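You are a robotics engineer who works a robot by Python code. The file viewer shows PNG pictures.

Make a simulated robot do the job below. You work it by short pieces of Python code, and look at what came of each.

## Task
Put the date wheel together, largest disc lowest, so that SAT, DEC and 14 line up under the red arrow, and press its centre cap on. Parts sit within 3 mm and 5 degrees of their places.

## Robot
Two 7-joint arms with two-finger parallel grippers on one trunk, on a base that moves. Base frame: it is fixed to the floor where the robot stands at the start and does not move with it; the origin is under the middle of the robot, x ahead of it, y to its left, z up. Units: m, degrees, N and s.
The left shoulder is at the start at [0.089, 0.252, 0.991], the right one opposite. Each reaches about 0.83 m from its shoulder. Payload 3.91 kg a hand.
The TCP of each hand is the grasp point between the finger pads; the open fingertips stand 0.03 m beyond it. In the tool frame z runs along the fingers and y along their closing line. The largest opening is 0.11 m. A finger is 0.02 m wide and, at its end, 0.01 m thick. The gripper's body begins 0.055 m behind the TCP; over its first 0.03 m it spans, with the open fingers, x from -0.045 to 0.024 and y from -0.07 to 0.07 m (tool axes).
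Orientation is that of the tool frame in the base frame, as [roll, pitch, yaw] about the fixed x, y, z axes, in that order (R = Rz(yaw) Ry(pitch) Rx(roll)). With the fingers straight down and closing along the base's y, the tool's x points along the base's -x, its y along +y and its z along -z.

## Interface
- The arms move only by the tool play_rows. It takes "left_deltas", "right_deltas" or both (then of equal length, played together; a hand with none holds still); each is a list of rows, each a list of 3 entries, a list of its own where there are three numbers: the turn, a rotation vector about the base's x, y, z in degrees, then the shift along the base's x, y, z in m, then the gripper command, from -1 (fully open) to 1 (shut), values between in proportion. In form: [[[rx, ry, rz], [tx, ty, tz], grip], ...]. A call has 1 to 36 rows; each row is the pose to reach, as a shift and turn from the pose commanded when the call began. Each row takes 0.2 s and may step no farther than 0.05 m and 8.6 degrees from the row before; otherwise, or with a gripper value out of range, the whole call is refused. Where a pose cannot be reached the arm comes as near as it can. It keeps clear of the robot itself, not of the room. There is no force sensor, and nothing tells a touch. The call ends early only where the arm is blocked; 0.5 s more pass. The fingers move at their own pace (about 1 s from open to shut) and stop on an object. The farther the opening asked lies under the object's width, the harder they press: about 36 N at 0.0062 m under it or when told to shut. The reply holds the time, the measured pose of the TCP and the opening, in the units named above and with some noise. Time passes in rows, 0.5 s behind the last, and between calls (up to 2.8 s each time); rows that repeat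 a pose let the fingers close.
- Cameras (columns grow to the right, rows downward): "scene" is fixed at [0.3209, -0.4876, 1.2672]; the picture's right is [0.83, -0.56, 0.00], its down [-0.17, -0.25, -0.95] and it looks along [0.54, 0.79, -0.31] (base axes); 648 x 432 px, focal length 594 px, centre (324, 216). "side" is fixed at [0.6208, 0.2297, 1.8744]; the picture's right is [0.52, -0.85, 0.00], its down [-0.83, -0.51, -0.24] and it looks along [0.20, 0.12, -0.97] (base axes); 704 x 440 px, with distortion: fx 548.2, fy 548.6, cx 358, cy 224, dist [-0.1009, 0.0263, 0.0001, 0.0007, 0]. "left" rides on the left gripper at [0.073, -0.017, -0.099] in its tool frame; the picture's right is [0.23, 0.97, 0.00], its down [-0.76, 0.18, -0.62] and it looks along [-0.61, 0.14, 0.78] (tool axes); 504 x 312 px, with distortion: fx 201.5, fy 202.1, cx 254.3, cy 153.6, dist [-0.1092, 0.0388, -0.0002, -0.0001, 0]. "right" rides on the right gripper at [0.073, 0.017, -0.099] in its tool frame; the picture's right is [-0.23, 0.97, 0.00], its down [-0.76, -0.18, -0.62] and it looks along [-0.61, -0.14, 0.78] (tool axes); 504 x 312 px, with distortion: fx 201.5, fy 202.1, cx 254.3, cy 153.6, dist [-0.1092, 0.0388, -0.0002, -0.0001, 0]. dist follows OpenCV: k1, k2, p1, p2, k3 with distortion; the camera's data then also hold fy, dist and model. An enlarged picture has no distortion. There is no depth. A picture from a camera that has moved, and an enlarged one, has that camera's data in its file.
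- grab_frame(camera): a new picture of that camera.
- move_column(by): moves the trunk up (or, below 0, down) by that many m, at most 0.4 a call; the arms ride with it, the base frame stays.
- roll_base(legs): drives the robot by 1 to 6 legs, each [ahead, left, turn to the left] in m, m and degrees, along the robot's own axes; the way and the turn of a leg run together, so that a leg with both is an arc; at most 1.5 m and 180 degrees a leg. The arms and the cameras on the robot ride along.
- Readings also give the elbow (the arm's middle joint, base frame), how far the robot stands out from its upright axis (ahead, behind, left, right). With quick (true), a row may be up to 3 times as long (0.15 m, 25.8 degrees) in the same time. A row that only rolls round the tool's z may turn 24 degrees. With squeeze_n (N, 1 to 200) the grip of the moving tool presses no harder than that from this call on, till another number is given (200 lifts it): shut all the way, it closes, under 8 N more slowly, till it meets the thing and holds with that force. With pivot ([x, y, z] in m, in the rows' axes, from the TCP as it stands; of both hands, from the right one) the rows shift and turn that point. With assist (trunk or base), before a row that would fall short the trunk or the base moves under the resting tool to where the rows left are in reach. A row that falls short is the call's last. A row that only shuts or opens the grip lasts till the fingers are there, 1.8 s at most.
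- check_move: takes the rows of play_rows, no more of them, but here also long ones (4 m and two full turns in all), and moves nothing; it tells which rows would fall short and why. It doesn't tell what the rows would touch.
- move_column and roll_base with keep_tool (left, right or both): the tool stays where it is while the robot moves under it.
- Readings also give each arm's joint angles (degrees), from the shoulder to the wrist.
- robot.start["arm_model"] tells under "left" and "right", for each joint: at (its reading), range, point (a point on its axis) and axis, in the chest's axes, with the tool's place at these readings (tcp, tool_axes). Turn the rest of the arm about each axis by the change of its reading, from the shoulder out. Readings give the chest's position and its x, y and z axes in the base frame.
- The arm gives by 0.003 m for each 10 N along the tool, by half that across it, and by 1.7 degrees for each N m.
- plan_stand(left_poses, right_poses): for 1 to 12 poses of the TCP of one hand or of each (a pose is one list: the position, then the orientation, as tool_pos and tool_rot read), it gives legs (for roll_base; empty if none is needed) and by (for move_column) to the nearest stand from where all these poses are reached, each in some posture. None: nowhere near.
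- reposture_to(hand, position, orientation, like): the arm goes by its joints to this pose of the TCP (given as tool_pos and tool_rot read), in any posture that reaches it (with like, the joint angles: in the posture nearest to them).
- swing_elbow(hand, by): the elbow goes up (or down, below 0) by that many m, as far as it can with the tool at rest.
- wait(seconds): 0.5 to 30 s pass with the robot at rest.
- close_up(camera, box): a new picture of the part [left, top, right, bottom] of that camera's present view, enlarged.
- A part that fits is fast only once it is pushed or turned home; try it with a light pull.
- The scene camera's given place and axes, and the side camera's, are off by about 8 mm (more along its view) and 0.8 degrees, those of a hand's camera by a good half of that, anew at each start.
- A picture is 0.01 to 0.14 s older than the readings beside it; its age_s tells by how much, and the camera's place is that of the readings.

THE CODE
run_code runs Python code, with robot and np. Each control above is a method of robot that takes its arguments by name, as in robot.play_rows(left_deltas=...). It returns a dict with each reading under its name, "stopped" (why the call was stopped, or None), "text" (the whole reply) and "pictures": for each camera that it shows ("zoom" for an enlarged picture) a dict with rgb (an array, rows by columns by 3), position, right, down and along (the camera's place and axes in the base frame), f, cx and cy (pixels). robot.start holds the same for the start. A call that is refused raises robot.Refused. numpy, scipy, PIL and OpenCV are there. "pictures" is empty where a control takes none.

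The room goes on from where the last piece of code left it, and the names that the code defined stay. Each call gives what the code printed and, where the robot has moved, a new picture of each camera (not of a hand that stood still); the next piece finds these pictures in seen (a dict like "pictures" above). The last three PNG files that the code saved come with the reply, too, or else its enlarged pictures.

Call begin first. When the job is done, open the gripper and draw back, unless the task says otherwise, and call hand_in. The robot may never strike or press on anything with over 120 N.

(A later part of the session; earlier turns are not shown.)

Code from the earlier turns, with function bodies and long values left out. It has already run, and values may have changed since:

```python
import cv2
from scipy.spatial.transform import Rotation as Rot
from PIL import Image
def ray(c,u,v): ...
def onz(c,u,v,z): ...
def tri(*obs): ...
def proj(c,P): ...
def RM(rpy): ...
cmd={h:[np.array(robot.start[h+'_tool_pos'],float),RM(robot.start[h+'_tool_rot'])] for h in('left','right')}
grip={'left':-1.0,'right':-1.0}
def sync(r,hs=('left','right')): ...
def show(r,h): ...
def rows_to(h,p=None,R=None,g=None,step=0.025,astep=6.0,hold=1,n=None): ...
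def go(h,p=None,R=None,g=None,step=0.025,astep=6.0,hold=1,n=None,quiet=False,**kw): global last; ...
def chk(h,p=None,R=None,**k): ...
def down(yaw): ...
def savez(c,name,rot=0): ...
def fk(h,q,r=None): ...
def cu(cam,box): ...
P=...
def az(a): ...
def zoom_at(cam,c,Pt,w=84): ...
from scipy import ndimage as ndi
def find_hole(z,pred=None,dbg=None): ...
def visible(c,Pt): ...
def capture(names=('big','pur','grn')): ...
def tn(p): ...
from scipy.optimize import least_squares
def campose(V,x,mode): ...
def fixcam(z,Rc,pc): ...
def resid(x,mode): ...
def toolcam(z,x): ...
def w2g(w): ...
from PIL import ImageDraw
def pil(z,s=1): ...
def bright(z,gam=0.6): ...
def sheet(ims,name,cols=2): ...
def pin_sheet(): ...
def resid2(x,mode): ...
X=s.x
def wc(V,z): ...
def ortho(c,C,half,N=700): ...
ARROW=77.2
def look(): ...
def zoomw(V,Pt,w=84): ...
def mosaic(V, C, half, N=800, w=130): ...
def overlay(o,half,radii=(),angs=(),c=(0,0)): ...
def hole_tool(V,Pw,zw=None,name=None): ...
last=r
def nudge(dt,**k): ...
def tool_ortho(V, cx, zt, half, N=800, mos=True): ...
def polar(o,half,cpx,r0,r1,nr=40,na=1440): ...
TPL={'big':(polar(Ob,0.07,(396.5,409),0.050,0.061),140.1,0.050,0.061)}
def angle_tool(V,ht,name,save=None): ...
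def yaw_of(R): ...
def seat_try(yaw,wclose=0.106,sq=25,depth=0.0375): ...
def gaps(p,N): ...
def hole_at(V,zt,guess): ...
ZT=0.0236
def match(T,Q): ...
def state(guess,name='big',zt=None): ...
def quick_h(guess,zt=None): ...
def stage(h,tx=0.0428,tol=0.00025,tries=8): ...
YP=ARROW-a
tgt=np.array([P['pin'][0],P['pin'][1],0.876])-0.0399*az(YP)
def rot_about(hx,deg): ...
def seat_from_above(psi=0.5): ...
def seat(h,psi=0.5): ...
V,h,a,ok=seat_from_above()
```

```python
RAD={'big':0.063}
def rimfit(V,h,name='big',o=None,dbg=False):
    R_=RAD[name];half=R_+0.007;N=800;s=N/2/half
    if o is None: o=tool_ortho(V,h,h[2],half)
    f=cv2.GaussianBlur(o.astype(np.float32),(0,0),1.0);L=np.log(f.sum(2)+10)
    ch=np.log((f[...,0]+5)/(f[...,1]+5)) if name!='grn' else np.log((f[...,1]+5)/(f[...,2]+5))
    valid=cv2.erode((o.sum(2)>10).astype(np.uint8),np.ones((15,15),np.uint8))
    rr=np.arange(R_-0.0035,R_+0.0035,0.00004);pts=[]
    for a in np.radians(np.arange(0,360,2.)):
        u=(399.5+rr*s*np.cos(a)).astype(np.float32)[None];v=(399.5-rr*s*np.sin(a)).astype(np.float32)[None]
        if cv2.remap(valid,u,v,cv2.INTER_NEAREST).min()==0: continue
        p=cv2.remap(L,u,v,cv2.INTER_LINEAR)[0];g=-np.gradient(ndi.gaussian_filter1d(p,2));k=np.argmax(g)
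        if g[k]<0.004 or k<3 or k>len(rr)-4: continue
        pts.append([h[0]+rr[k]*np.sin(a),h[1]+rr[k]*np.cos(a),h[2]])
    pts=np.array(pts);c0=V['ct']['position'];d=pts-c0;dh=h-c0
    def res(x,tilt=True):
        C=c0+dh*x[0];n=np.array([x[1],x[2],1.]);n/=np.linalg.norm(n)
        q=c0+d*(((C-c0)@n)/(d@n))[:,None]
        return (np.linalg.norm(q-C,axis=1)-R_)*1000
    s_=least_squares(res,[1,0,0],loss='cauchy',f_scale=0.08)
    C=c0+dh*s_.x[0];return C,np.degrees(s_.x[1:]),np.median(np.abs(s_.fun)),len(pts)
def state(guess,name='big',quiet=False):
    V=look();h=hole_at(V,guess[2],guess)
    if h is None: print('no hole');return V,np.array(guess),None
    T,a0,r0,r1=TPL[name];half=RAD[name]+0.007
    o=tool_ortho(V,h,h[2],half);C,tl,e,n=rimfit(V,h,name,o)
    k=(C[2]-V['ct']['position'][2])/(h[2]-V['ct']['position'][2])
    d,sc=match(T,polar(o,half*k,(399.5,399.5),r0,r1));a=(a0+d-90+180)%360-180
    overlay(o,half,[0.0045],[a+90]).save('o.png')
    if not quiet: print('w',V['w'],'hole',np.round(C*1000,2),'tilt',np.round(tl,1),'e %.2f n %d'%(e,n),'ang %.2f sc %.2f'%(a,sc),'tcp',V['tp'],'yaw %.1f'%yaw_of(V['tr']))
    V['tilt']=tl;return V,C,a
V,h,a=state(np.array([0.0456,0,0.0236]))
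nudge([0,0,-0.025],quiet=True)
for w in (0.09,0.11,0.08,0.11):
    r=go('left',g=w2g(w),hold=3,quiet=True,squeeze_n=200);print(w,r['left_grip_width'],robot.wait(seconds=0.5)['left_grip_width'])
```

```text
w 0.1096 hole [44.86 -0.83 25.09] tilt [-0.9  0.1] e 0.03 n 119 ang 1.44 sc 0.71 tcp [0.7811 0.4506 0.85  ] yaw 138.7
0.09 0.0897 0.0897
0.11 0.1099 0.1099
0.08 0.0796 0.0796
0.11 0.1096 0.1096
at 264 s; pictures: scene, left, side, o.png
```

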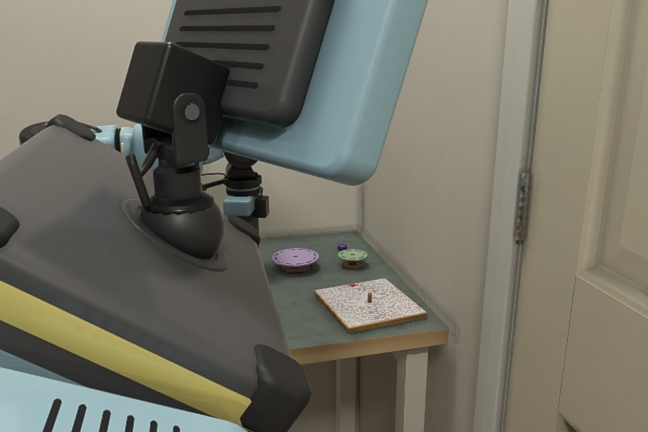

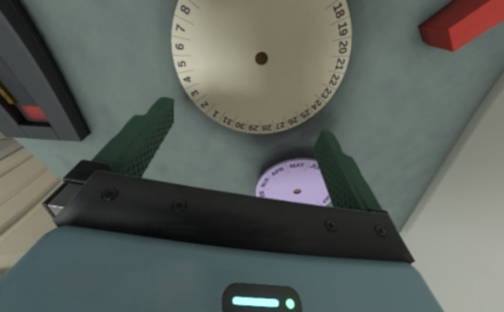

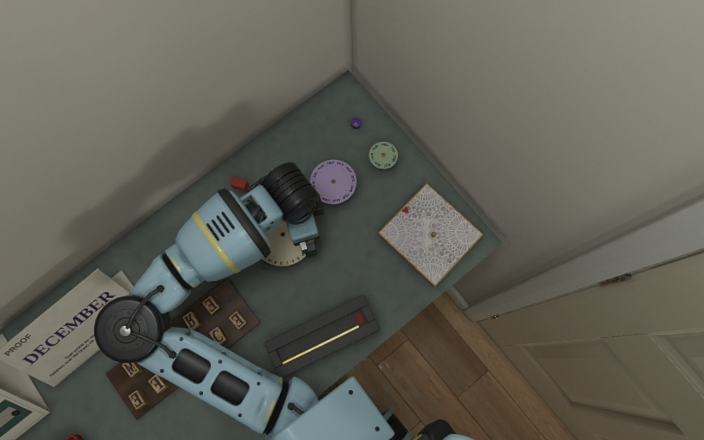

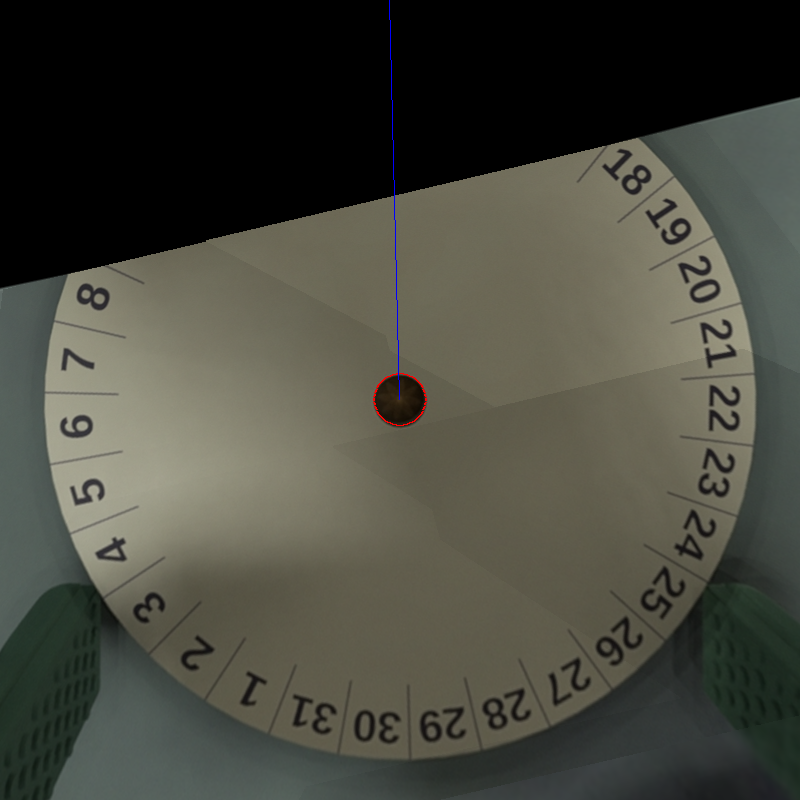

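```python
for k in range(6):
    if last['left_grip_width']>=0.1099: break
    go('left',g=w2g(0.09),hold=2,quiet=True);r=go('left',g=-1,hold=3,quiet=True);print(r['left_grip_width'])
def stage(h,tx=0.0426,tol=0.00022,tries=10,zt=0.023):
    for i in range(tries):
        nudge([h[0]-tx-0.003,h[1]*0.7,(h[2]-zt)*0.7],quiet=True,n=2)
        nudge([0.003,0,0],quiet=True,n=3)
        V,h,a=state(h,quiet=True);print(i,np.round(h*1000,2),round(a,2))
        if abs(h[1])<tol and h[0]<tx+0.0008: return h,a,True
    return h,a,False
def seat(h,psi=0.45,zt=0.023,attempts=3):
    for attempt in range(attempts):
        V,h,a=state(h)
        for k in range(2):
            d=(a-psi+15)%30-15
            if abs(d)>0.25: rot_about(h[0],d);V,h,a=state(h)
        h,a,ok=stage(h,zt=zt)
        if not ok: continue
        a0=a
        for k in range(5):
            nudge([0.001,0,0],quiet=True,n=2);V,h,a=state(h)
            if h[0]<0.0401 or abs(a-a0)>0.6: break
        if h[0]<0.0402 and abs((a-psi+15)%30-15)<0.5: return V,h,a,True
        nudge([-0.005,0,0],quiet=True,n=2);h=h+[0.005,0,0]
    return V,h,a,False
nudge([-0.001,-0.0006,0.027],step=0.006,quiet=True)
V,h,a,ok=seat(np.array([0.046,0,0.023]));print(ok)
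```

```text
0.1098
0.1098
0.1097
0.1097
0.1094
0.1095
w 0.1095 hole [45.96  0.46 24.06] tilt [-0.9  0.1] e 0.03 n 119 ang 1.49 sc 0.69 tcp [0.7809 0.4493 0.8494] yaw 138.6
w 0.1095 hole [44.99  0.19 23.3 ] tilt [-0.9  0.1] e 0.05 n 121 ang 0.63 sc 0.72 tcp [0.7801 0.4514 0.8484] yaw 139.5
0 [43.12  0.38 22.44] 0.63
1 [42.48 -0.79 23.54] 0.63
2 [43.66  0.09 22.57] 0.64
3 [42.38 -0.94 23.55] 0.6
4 [42.07  0.73 22.61] 0.61
5 [42.52  0.03 23.75] 0.6
w 0.1095 hole [41.47  0.08 22.7 ] tilt [-0.8  0.1] e 0.05 n 124 ang 0.60 sc 0.73 tcp [0.7778 0.4533 0.8474] yaw 139.5
w 0.1095 hole [40.66 -0.09 22.74] tilt [-0.8  0.1] e 0.04 n 123 ang 0.87 sc 0.75 tcp [0.7768 0.4534 0.8469] yaw 139.5
w 0.1095 hole [40.27 -0.29 22.77] tilt [-0.8  0.1] e 0.04 n 125 ang 1.25 sc 0.74 tcp [0.7766 0.4535 0.8481] yaw 139.5
w 0.1095 hole [45.07 -0.77 22.78] tilt [-0.8  0.1] e 0.04 n 120 ang 1.28 sc 0.73 tcp [0.7804 0.4515 0.8489] yaw 139.5
w 0.1095 hole [45.05 -0.04 22.8 ] tilt [-0.8  0.1] e 0.04 n 121 ang 0.30 sc 0.73 tcp [0.7804 0.4516 0.8489] yaw 140.4
0 [42.65  0.69 22.83] 0.3
1 [42.85 -0.   23.38] 0.31
w 0.1095 hole [41.91  0.07 22.41] tilt [-0.8  0.1] e 0.05 n 124 ang 0.31 sc 0.73 tcp [0.7788 0.4525 0.8468] yaw 140.5
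w 0.1095 hole [40.88  0.05 23.43] tilt [-0.8  0.1] e 0.03 n 123 ang 0.25 sc 0.73 tcp [0.7772 0.4543 0.8492] yaw 140.4
w 0.1095 hole [40.29 -0.07 23.41] tilt [-0.8  0.1] e 0.04 n 125 ang 0.30 sc 0.75 tcp [0.7753 0.455  0.8486] yaw 140.4
w 0.1095 hole [40.7  -0.04 23.02] tilt [-0.8  0.1] e 0.05 n 123 ang 0.55 sc 0.74 tcp [0.7752 0.4542 0.8488] yaw 140.4
w 0.1095 hole [40.28 -0.13 23.01] tilt [-0.8  0.1] e 0.03 n 124 ang 0.52 sc 0.74 tcp [0.7742 0.4554 0.848 ] yaw 140.4
w 0.1095 hole [44.93 -0.55 23.05] tilt [-0.8  0.1] e 0.04 n 121 ang 0.51 sc 0.72 tcp [0.7792 0.4532 0.8478] yaw 140.4
0 [43.42  0.63 23.03] 0.51
1 [42.04  0.1  23.05] 0.49
w 0.1095 hole [41.08  0.13 23.07] tilt [-0.8  0.1] e 0.04 n 123 ang 0.52 sc 0.72 tcp [0.7739 0.4561 0.8485] yaw 140.4
w 0.1095 hole [40.51 -0.2  24.09] tilt [-0.7  0.1] e 0.03 n 123 ang 0.97 sc 0.73 tcp [0.7739 0.4561 0.8495] yaw 140.4
w 0.1096 hole [40.22 -0.26 23.04] tilt [-0.8  0.1] e 0.04 n 125 ang 0.99 sc 0.73 tcp [0.7735 0.4564 0.8482] yaw 140.4
w 0.1096 hole [40.27 -0.27 23.04] tilt [-0.8  0.1] e 0.04 n 124 ang 0.98 sc 0.71 tcp [0.7724 0.4569 0.8477] yaw 140.4
w 0.1095 hole [40.52 -0.23 23.02] tilt [-0.8  0.1] e 0.04 n 122 ang 0.79 sc 0.73 tcp [0.7717 0.4582 0.8471] yaw 140.4
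False
at 324 s; pictures: scene, left, side, o.png
```

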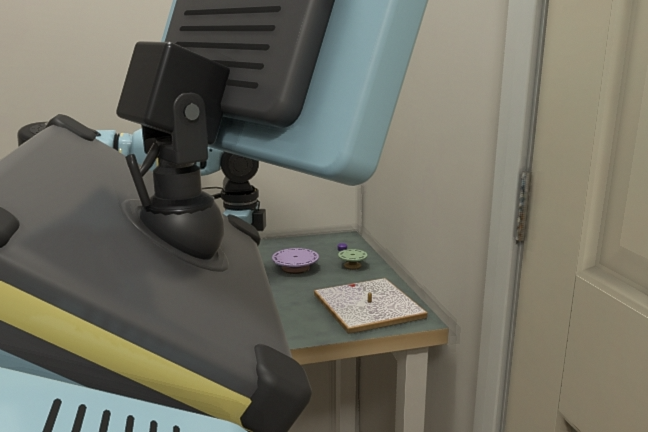

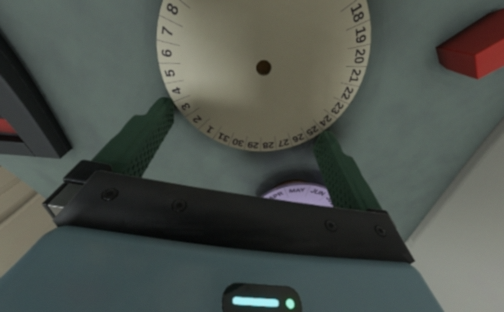

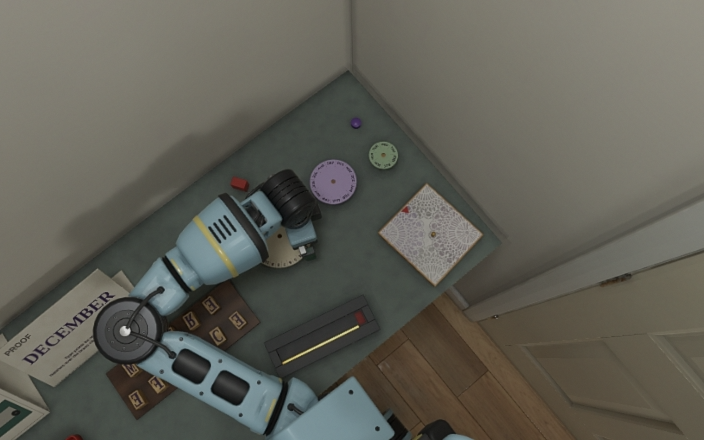

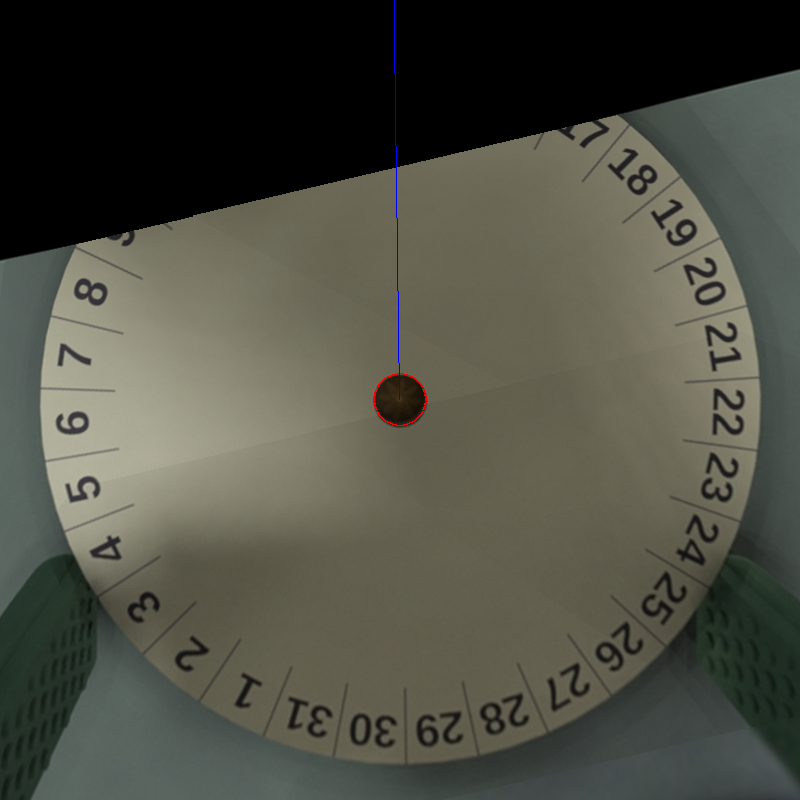

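```python
nudge([0,0,-0.045],quiet=True)
V=look();ht,pw,z=hole_tool(V,np.array([0.7405,0.484,0.8259]));P['big']=pw;print(pw)
for w in (0.03,0.03,0.05,0.0,0.10,0.105):
    go('left',g=w2g(w),hold=2,quiet=True);r=go('left',g=-1,hold=3,quiet=True);print(w,r['left_grip_width'],robot.wait(seconds=1)['left_grip_width'])
    if r['left_grip_width']>=0.10995: break
```

```text
[0.7395 0.4831 0.8259]
0.03 0.1093 0.1093
0.03 0.11 0.11
at 334 s; pictures: scene, left, side, 1086_zoom.png
```

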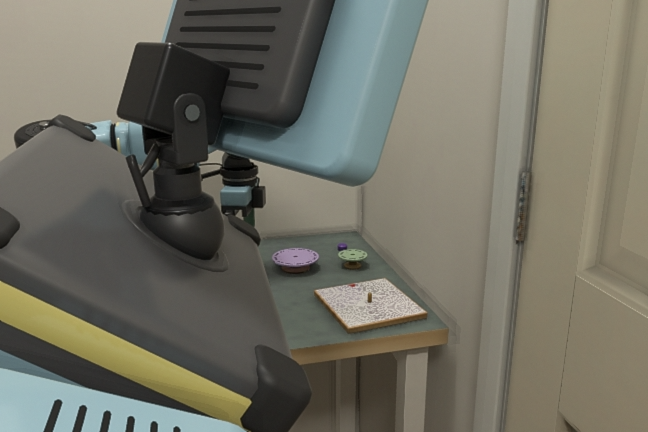

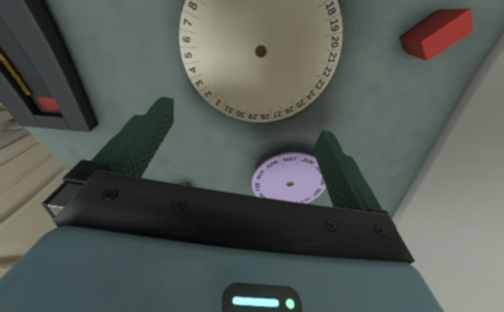

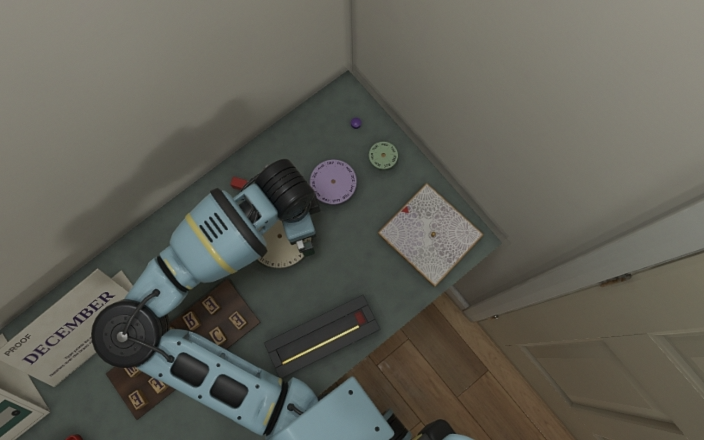

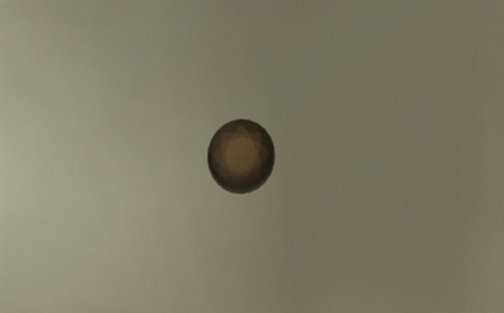

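```python
r=go('left',P['big']+[0,0,0.075],down(230),astep=8,quiet=True)
yaw=320.75
r=go('left',P['big']-0.048*az(yaw)+[0,0,0.055],down(yaw),quiet=True,astep=8);show(r,'left')
V,h,a=state(np.array([0.048,0,0.055]))
nudge([h[0]-0.047,h[1],h[2]-0.020],step=0.006,quiet=True)
V,h,a,ok=seat(np.array([0.047,0,0.020]),zt=0.020,attempts=2);print(ok)
```

```text
left pos [0.7033, 0.5117, 0.8808] rot [179.7, -0.3, -38.9] w 0.11 q [90.1, 143.6, -71.2, 120.7, 113.3, -72.6, 141.4] elb [0.4056, 0.4906, 1.1506] stopped None
w 0.11 hole [46.8  -0.46 55.47] tilt [-1.  -0.2] e 0.03 n 119 ang -179.56 sc 0.65 tcp [0.7033 0.5117 0.881 ] yaw -39.1
w 0.11 hole [47.4  -0.52 20.61] tilt [-0.9 -0.2] e 0.03 n 118 ang -179.50 sc 0.60 tcp [0.703  0.5137 0.8455] yaw -39.2
0 [43.87 -0.23 19.61] -179.49
1 [42.37 -0.04 19.61] -179.49
w 0.11 hole [41.37  0.   20.56] tilt [-0.9 -0.2] e 0.04 n 124 ang -179.48 sc 0.63 tcp [0.7086 0.5099 0.846 ] yaw -39.2
w 0.11 hole [40.39 -0.07 19.53] tilt [-0.8 -0.2] e 0.04 n 126 ang -179.43 sc 0.65 tcp [0.7093 0.5092 0.845 ] yaw -39.2
w 0.11 hole [40.41 -0.05 19.58] tilt [-0.9 -0.1] e 0.04 n 126 ang -179.44 sc 0.64 tcp [0.7093 0.5092 0.845 ] yaw -39.2
w 0.11 hole [39.81 -0.15 19.6 ] tilt [-0.9 -0.1] e 0.04 n 126 ang -179.28 sc 0.63 tcp [0.7115 0.5077 0.8453] yaw -39.2
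True
at 351 s; pictures: scene, left, side, o.png
```

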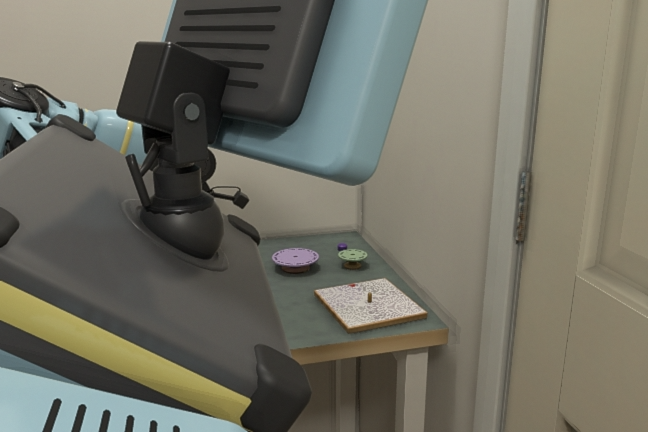

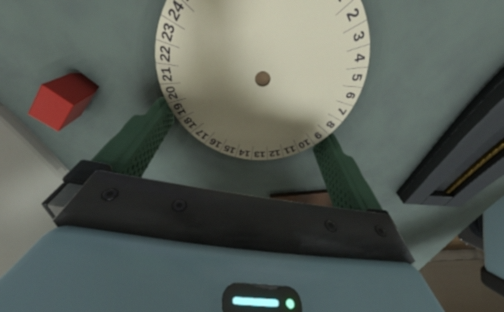

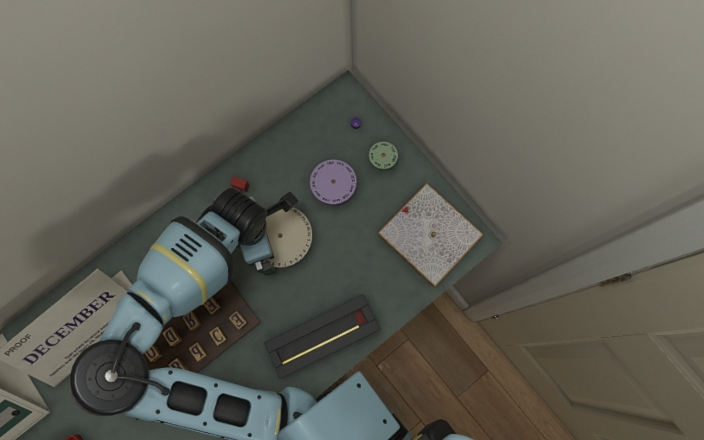

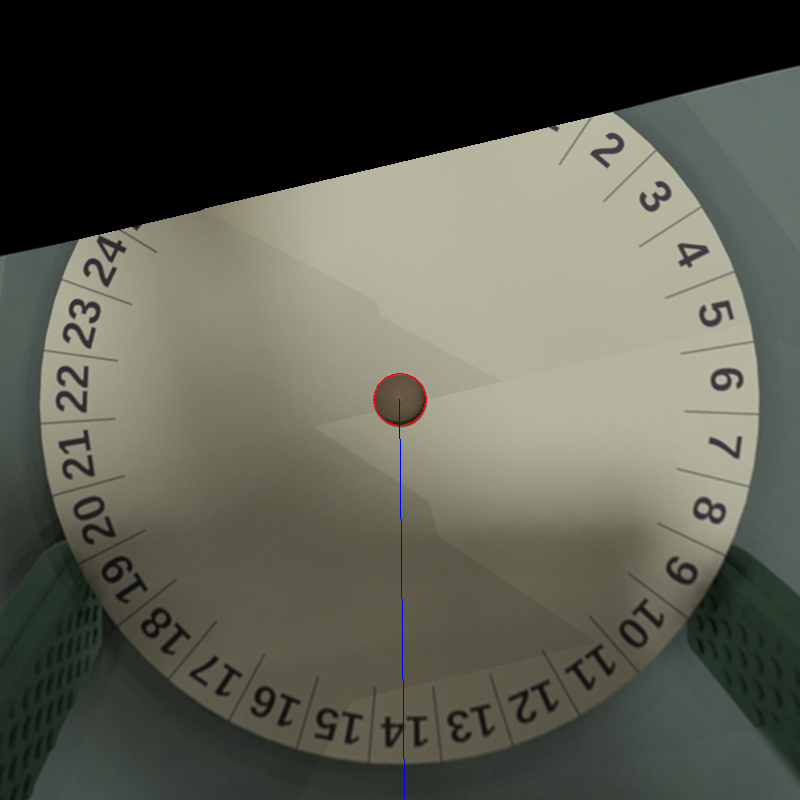

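```python
r=go('left',g=w2g(0.104),hold=4,squeeze_n=7,quiet=True);V,h,a=state(h)
if V['w']>0.107:
    r=go('left',hold=4,squeeze_n=18,quiet=True);V,h,a=state(h)
    h0=h.copy()
    for d,n in [([0,0,-0.004],6),([0,0,0],2),([0,0,-0.003],3),([0,0,0.003],3),([0,0,-0.003],1),([0,0,0.003],1),([0.005,0,0],4),([-0.005,0,0],1)]:
        nudge(d,quiet=True,n=n);print(d,n,end=' ');V,h,a=state(h)
        if V['w']<0.107 or np.linalg.norm(h-h0)>0.002: break
```

```text
w 0.109 hole [39.73 -0.19 19.61] tilt [-0.9 -0.1] e 0.04 n 126 ang -179.26 sc 0.60 tcp [0.7115 0.5077 0.8453] yaw -39.2
w 0.109 hole [39.7  -0.18 19.61] tilt [-0.9 -0.2] e 0.04 n 126 ang -179.27 sc 0.59 tcp [0.7115 0.5077 0.8453] yaw -39.2
[0, 0, -0.004] 6 w 0.109 hole [39.72 -0.18 19.64] tilt [-1.  -0.1] e 0.04 n 126 ang -179.26 sc 0.58 tcp [0.71   0.5081 0.85  ] yaw -39.2
[0, 0, 0] 2 w 0.109 hole [39.72 -0.18 19.64] tilt [-1.  -0.1] e 0.04 n 126 ang -179.25 sc 0.58 tcp [0.71  0.508 0.85 ] yaw -39.2
[0, 0, -0.003] 3 w 0.109 hole [39.73 -0.18 19.66] tilt [-1.  -0.1] e 0.04 n 125 ang -179.25 sc 0.57 tcp [0.7103 0.5086 0.8514] yaw -39.2
[0, 0, 0.003] 3 w 0.109 hole [39.73 -0.18 19.67] tilt [-1.  -0.1] e 0.04 n 126 ang -179.25 sc 0.57 tcp [0.7115 0.5071 0.8485] yaw -39.2
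[0, 0, -0.003] 1 w 0.109 hole [39.73 -0.18 19.68] tilt [-1.  -0.2] e 0.04 n 125 ang -179.26 sc 0.56 tcp [0.7113 0.5085 0.8513] yaw -39.2
[0, 0, 0.003] 1 w 0.109 hole [39.73 -0.18 19.69] tilt [-1.  -0.2] e 0.04 n 126 ang -179.27 sc 0.56 tcp [0.712  0.5069 0.8493] yaw -39.2
[0.005, 0, 0] 4 w 0.109 hole [39.73 -0.18 19.7 ] tilt [-1.1 -0.2] e 0.04 n 126 ang -179.26 sc 0.56 tcp [0.7149 0.5042 0.8485] yaw -39.2
[-0.005, 0, 0] 1 w 0.109 hole [39.74 -0.18 19.71] tilt [-1.1 -0.1] e 0.04 n 126 ang -179.25 sc 0.55 tcp [0.7126 0.5072 0.8496] yaw -39.1
at 365 s; pictures: scene, left, side, o.png
```

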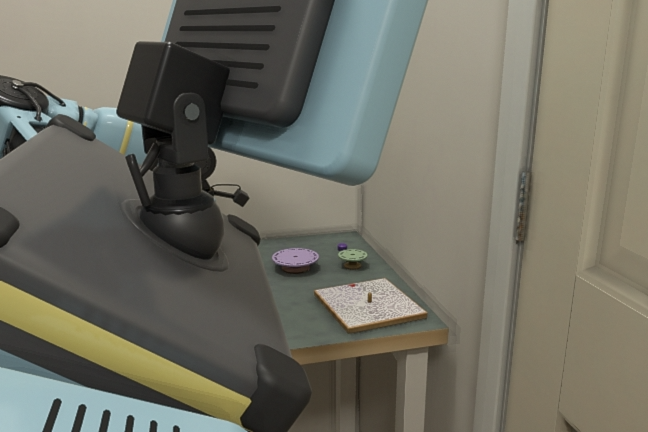

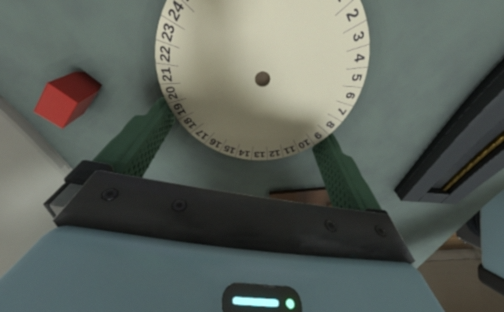

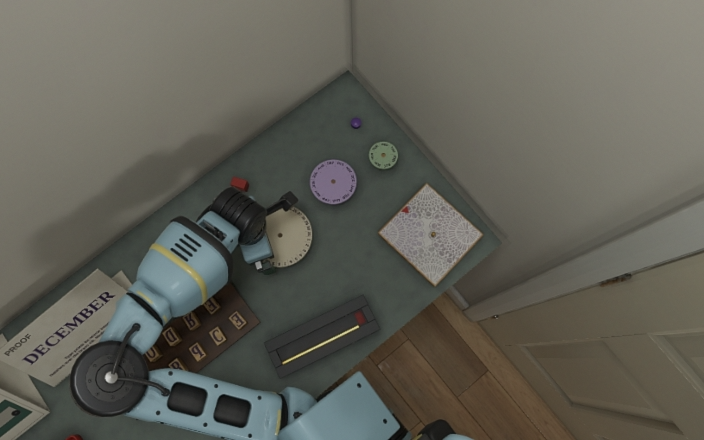

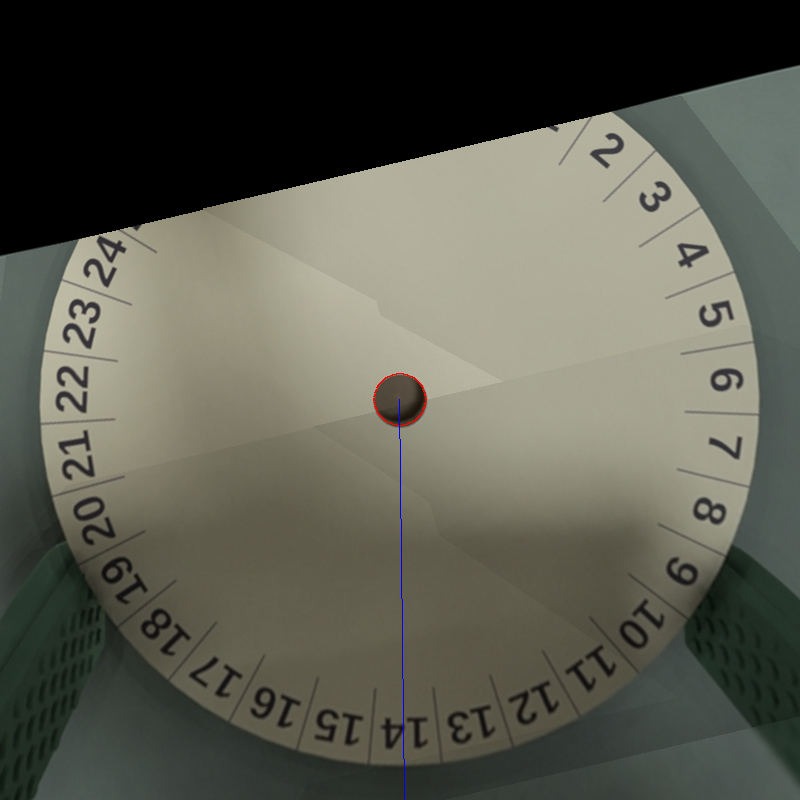

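```python
V,h,a=state(h);h0=h.copy()
def held(): return V['w']>0.107 and np.linalg.norm(h-h0)<0.002
for d,n in [([0,0,0],2),([0,0,-0.006],1),([0,0,0.006],1),([0,0.008,0],1),([0,-0.008,0],1)]:
    nudge(d,quiet=True,n=n);print(d,n,end=' ');V,h,a=state(h)
    if not held(): break
if held():
    rot_about(h[0],-12);V,h,a=state(h)
if held():
    nudge([0,0,-0.013],quiet=True,n=4);V,h,a=state(h)
print(held())
```

```text
w 0.109 hole [39.74 -0.18 19.71] tilt [-1.1 -0.1] e 0.04 n 126 ang -179.25 sc 0.55 tcp [0.7126 0.5072 0.8496] yaw -39.2
[0, 0, 0] 2 w 0.109 hole [39.74 -0.18 19.72] tilt [-1.1 -0.2] e 0.04 n 126 ang -179.25 sc 0.55 tcp [0.7126 0.5072 0.8496] yaw -39.2
[0, 0, -0.006] 1 w 0.109 hole [39.74 -0.18 19.74] tilt [-1.2 -0.1] e 0.04 n 125 ang -179.25 sc 0.54 tcp [0.7106 0.5071 0.8564] yaw -39.2
[0, 0, 0.006] 1 w 0.109 hole [39.74 -0.18 19.74] tilt [-1.2 -0.1] e 0.04 n 126 ang -179.25 sc 0.54 tcp [0.709  0.5082 0.8499] yaw -39.2
[0, 0.008, 0] 1 w 0.109 hole [39.75 -0.18 19.75] tilt [-1.2 -0.1] e 0.04 n 125 ang -179.25 sc 0.54 tcp [0.7057 0.5006 0.8482] yaw -39.2
[0, -0.008, 0] 1 w 0.109 hole [39.75 -0.18 19.75] tilt [-1.2 -0.2] e 0.04 n 126 ang -179.25 sc 0.53 tcp [0.7104 0.5078 0.8495] yaw -39.2
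w 0.109 hole [39.76 -0.17 19.76] tilt [-1.2 -0.2] e 0.04 n 126 ang -179.25 sc 0.53 tcp [0.7172 0.515  0.8506] yaw -50.9
w 0.109 hole [39.77 -0.18 19.78] tilt [-1.3 -0.1] e 0.04 n 126 ang -179.25 sc 0.52 tcp [0.7162 0.5146 0.8616] yaw -50.9
True
at 375 s; pictures: scene, left, side, o.png
```

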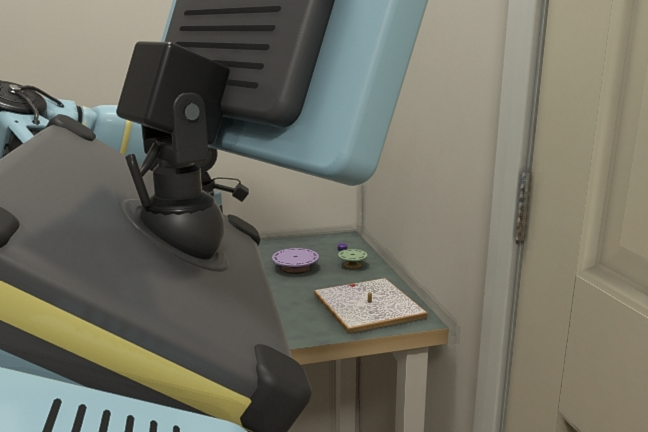

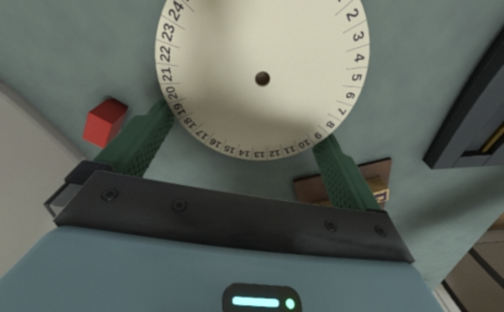

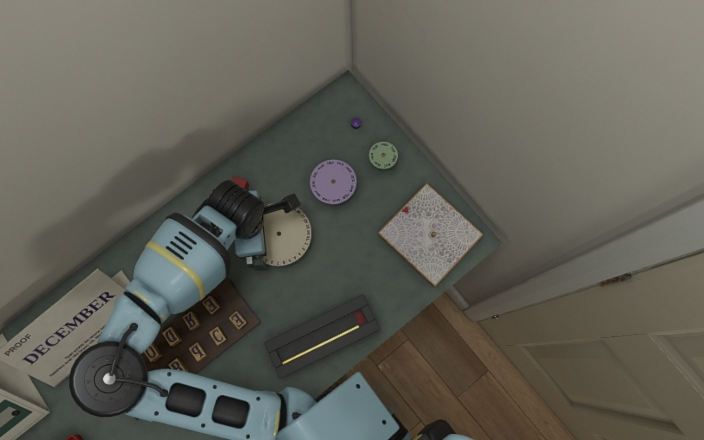

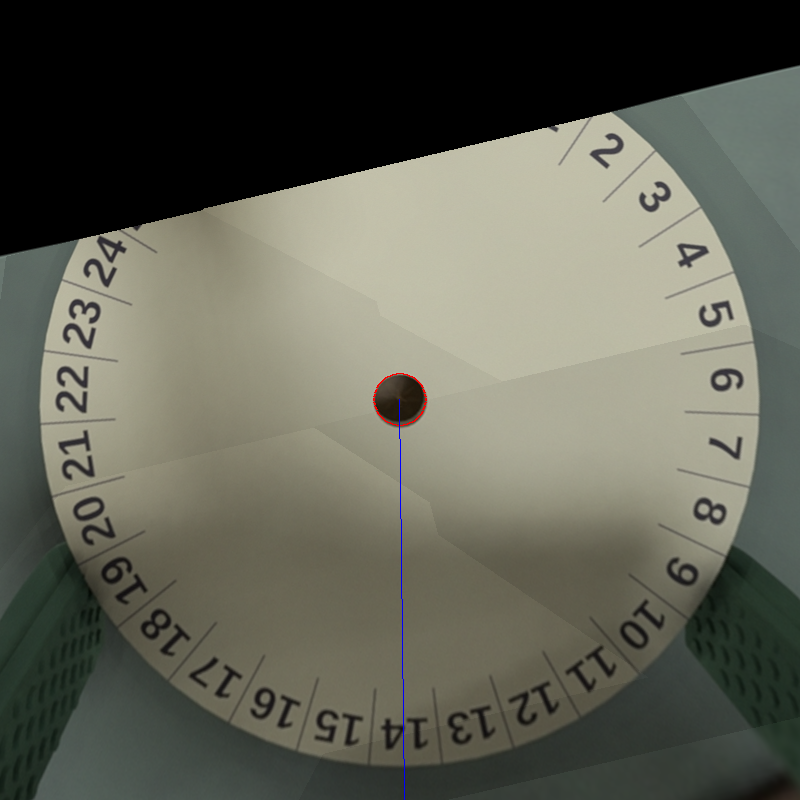

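```python
YP=ARROW-a
def tcp_for(pw,yaw,h): return np.array(pw)-down(yaw).apply(h)
p0,R0=cmd['left'];hw0=p0+R0.apply(h);y0=yaw_of(R0)%360;hw1=np.array([P['pin'][0],P['pin'][1],0.840])
rows=[];N=24
for i in range(1,N+1):
    s=0.5-0.5*np.cos(np.pi*i/N)
    pw=hw0+(hw1-hw0)*s+np.sin(np.pi*s)*np.array([-0.017,-0.011,0.003]);yw=y0+(YP-y0)*s
    rows.append([[0,0,float(yw-y0)],(tcp_for(pw,yw,h)-p0).tolist(),grip['left']])
rows.append(rows[-1])
t=robot.check_move(left_deltas=rows)['text'];print(t,YP)
if 'every' in t:
    r=robot.play_rows(left_deltas=rows);last=r;cmd['left']=[p0+np.array(rows[-1][1]),Rot.from_rotvec(rows[-1][0],degrees=True)*R0];show(r,'left')
    V=look();z=zoom_at('left',V['ct'],h)['pictures']['zoom'];zc=toolcam(z,X)
    im=pil(bright(z,0.7),2);d=ImageDraw.Draw(im)
    pt=V['tr'].inv().apply(P['pin']-V['tp']);print('pin in tool',pt*1000,'hole',h*1000)
    for C,rad,col in[(h,0.0045,'red'),(np.r_[h[:2],pt[2]],0.0025,'lime')]:
        for u,v in proj(zc,[C+rad*np.array([np.cos(q),np.sin(q),0]) for q in np.arange(0,6.28,0.15)])*2: d.point([u,v],fill=col);d.point([u+1,v],fill=col)
    im.save('h.png');savez(cu('scene',[310,250,430,330]),'s.png')
```

```text
every row is in reach 256.45056
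left pos [0.9132, 0.2651, 0.8602] rot [-180.0, -0.2, -103.3] w 0.109 q [82.5, 76.0, -30.5, 110.8, 86.8, -109.0, 127.8] elb [0.707, 0.4741, 0.9488] stopped None
pin in tool [40.2543  1.1551 31.6472] hole [39.7731 -0.1805 19.7847]
at 380 s; pictures: scene, left, side, h.png, s.png
```

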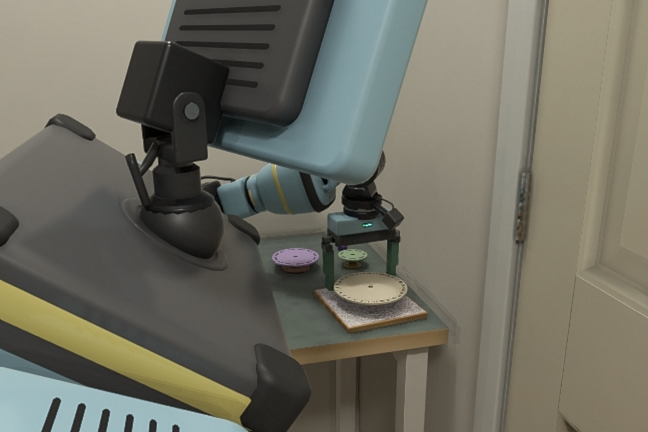

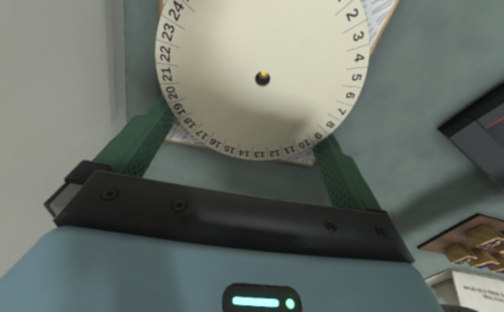

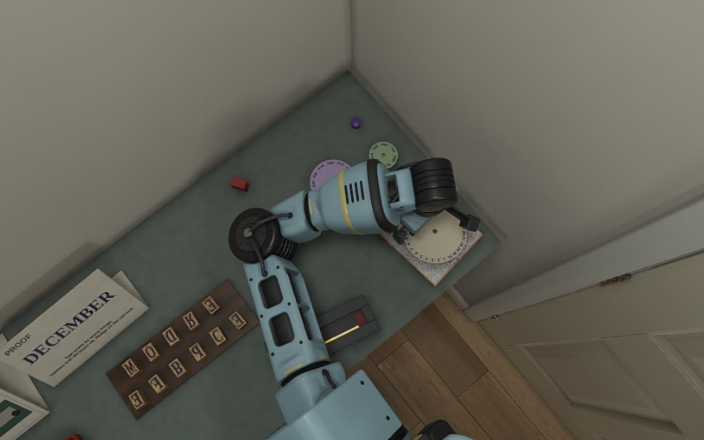

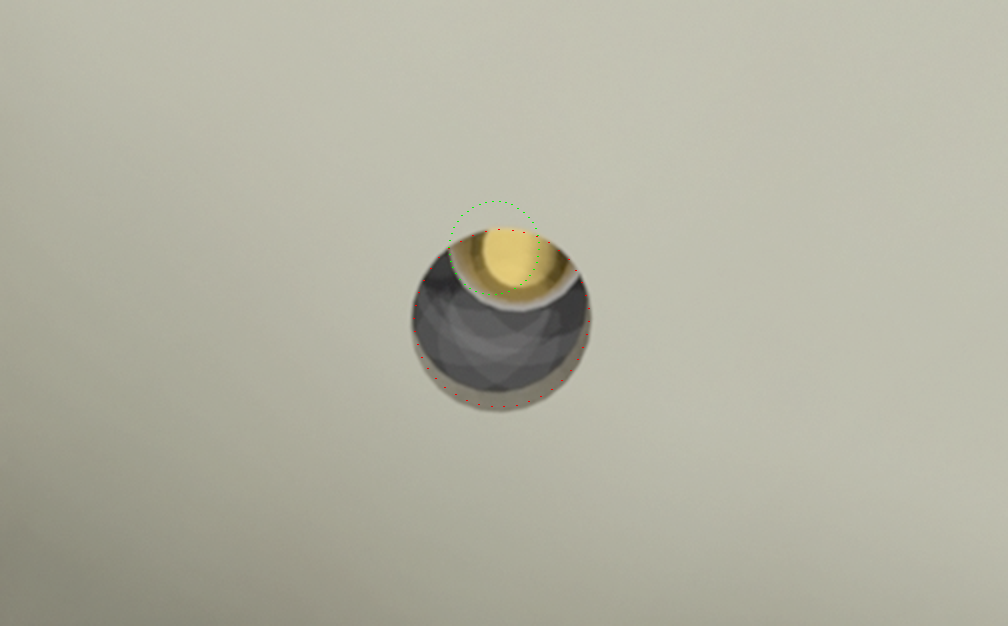

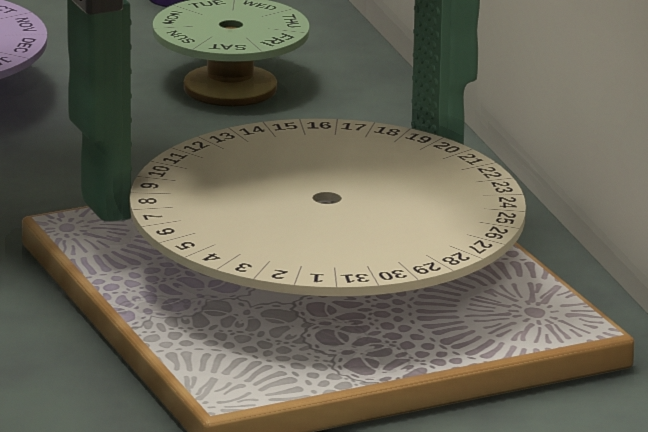

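```python
def pinview(h,name='h.png'):
    V=look();z=zoom_at('left',V['ct'],h)['pictures']['zoom'];zc=toolcam(z,X)
    im=pil(bright(z,0.7),2);d=ImageDraw.Draw(im)
    pt=V['tr'].inv().apply(P['pin']-V['tp']);print('w',V['w'],'tcp',V['tp'],'yaw %.1f'%yaw_of(V['tr']),'pin in tool',pt*1000,'hole',h*1000,'elbow',V['r']['left_elbow'])
    for C,rad,col in[(h,0.0045,'red'),(np.r_[h[:2],pt[2]],0.0025,'lime')]:
        for u,v in proj(zc,[C+rad*np.array([np.cos(q),np.sin(q),0]) for q in np.arange(0,6.28,0.1)])*2: d.point([u,v],fill=col);d.point([u+1,v],fill=col)
    im.crop((300,130,720,500)).resize((840,740),Image.LANCZOS).save(name);return V,zc,pt
def pin_from(zc,pt,u,v): return onz(zc,(u/2+300)/2,(v/2+130)/2,pt[2])
q=onz(zc,515/2,252/2,pt[2]);print(q*1000)
nudge([q[0]-h[0],q[1]-h[1],0.0068],n=4,quiet=True)
V,zc,pt=pinview(h)
```

```text
[39.8682  1.0163 31.6472]
w 0.109 tcp [0.9121 0.2654 0.8531] yaw -103.3 pin in tool [40.4613  0.1873 24.5479] hole [39.7731 -0.1805 19.7847] elbow [0.7063, 0.4747, 0.9486]
at 382 s; pictures: scene, left, side, h.png
```

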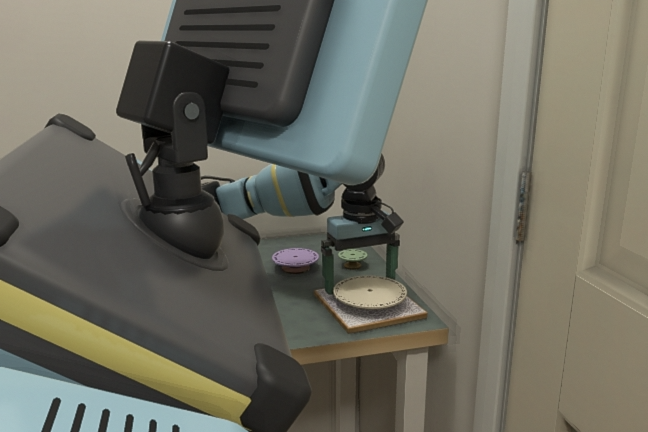

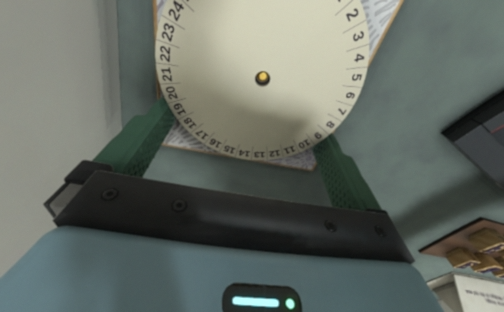

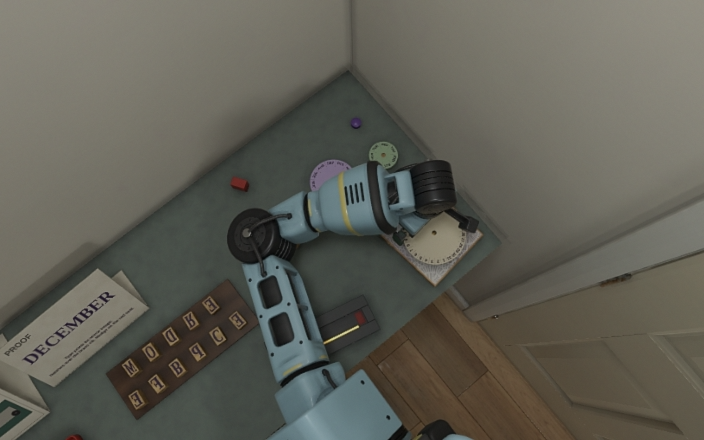

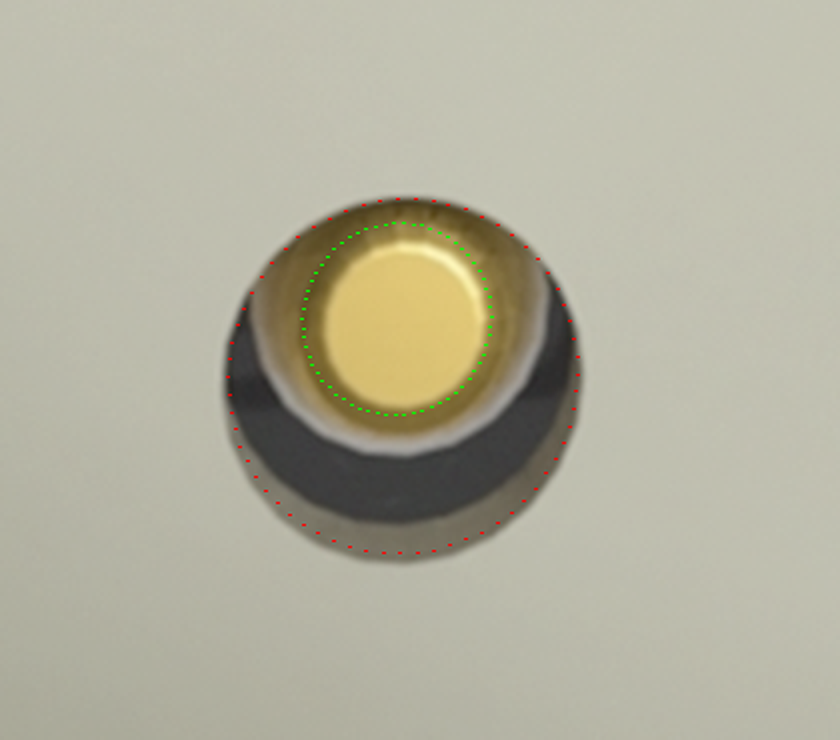

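```python
nudge([-0.0001,0.0002,0.0088],n=6,quiet=True)
V,zc,pt=pinview(h);savez(cu('scene',[310,255,430,335]),'s.png')
```

```text
w 0.109 tcp [0.9107 0.2649 0.844 ] yaw -103.3 pin in tool [39.6844 -1.0602 15.4451] hole [39.7731 -0.1805 19.7847] elbow [0.7028, 0.4778, 0.9501]
at 384 s; pictures: scene, left, side, h.png, s.png
```

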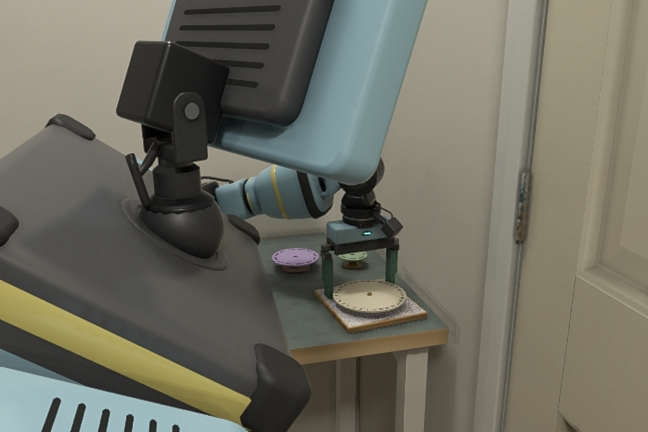

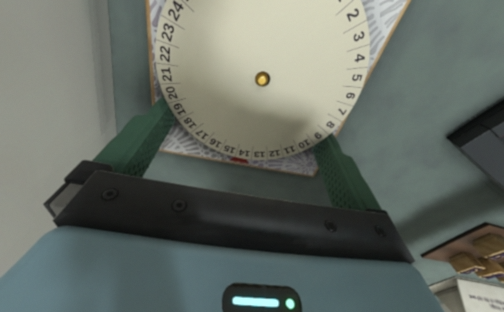

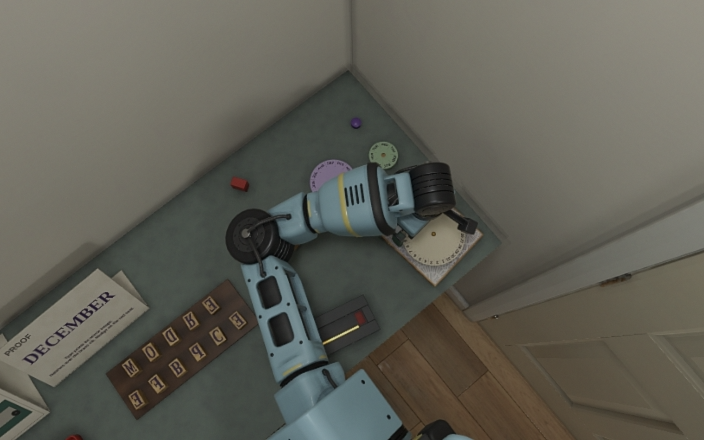

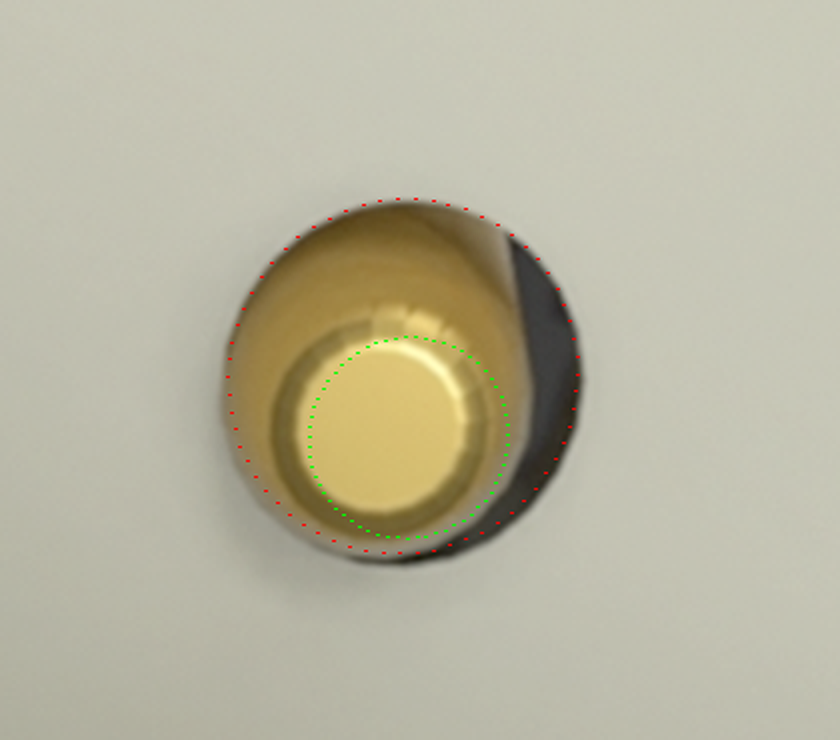

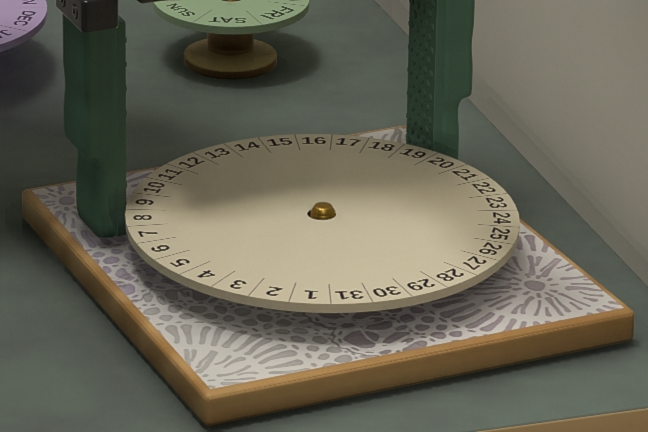

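```python
nudge([0,-0.0006,0],n=2,quiet=True)
r=go('left',g=-1,hold=3);robot.wait(seconds=1)
savez(cu('scene',[310,255,430,335]),'s.png')
```

```text
left pos [0.9116, 0.2645, 0.8442] rot [-180.0, -0.2, -103.4] w 0.1099 q [80.0, 77.0, -30.9, 111.5, 86.3, -106.1, 127.7] elb [0.6998, 0.4748, 0.9505] stopped None
at 387 s; pictures: scene, side, s.png
```

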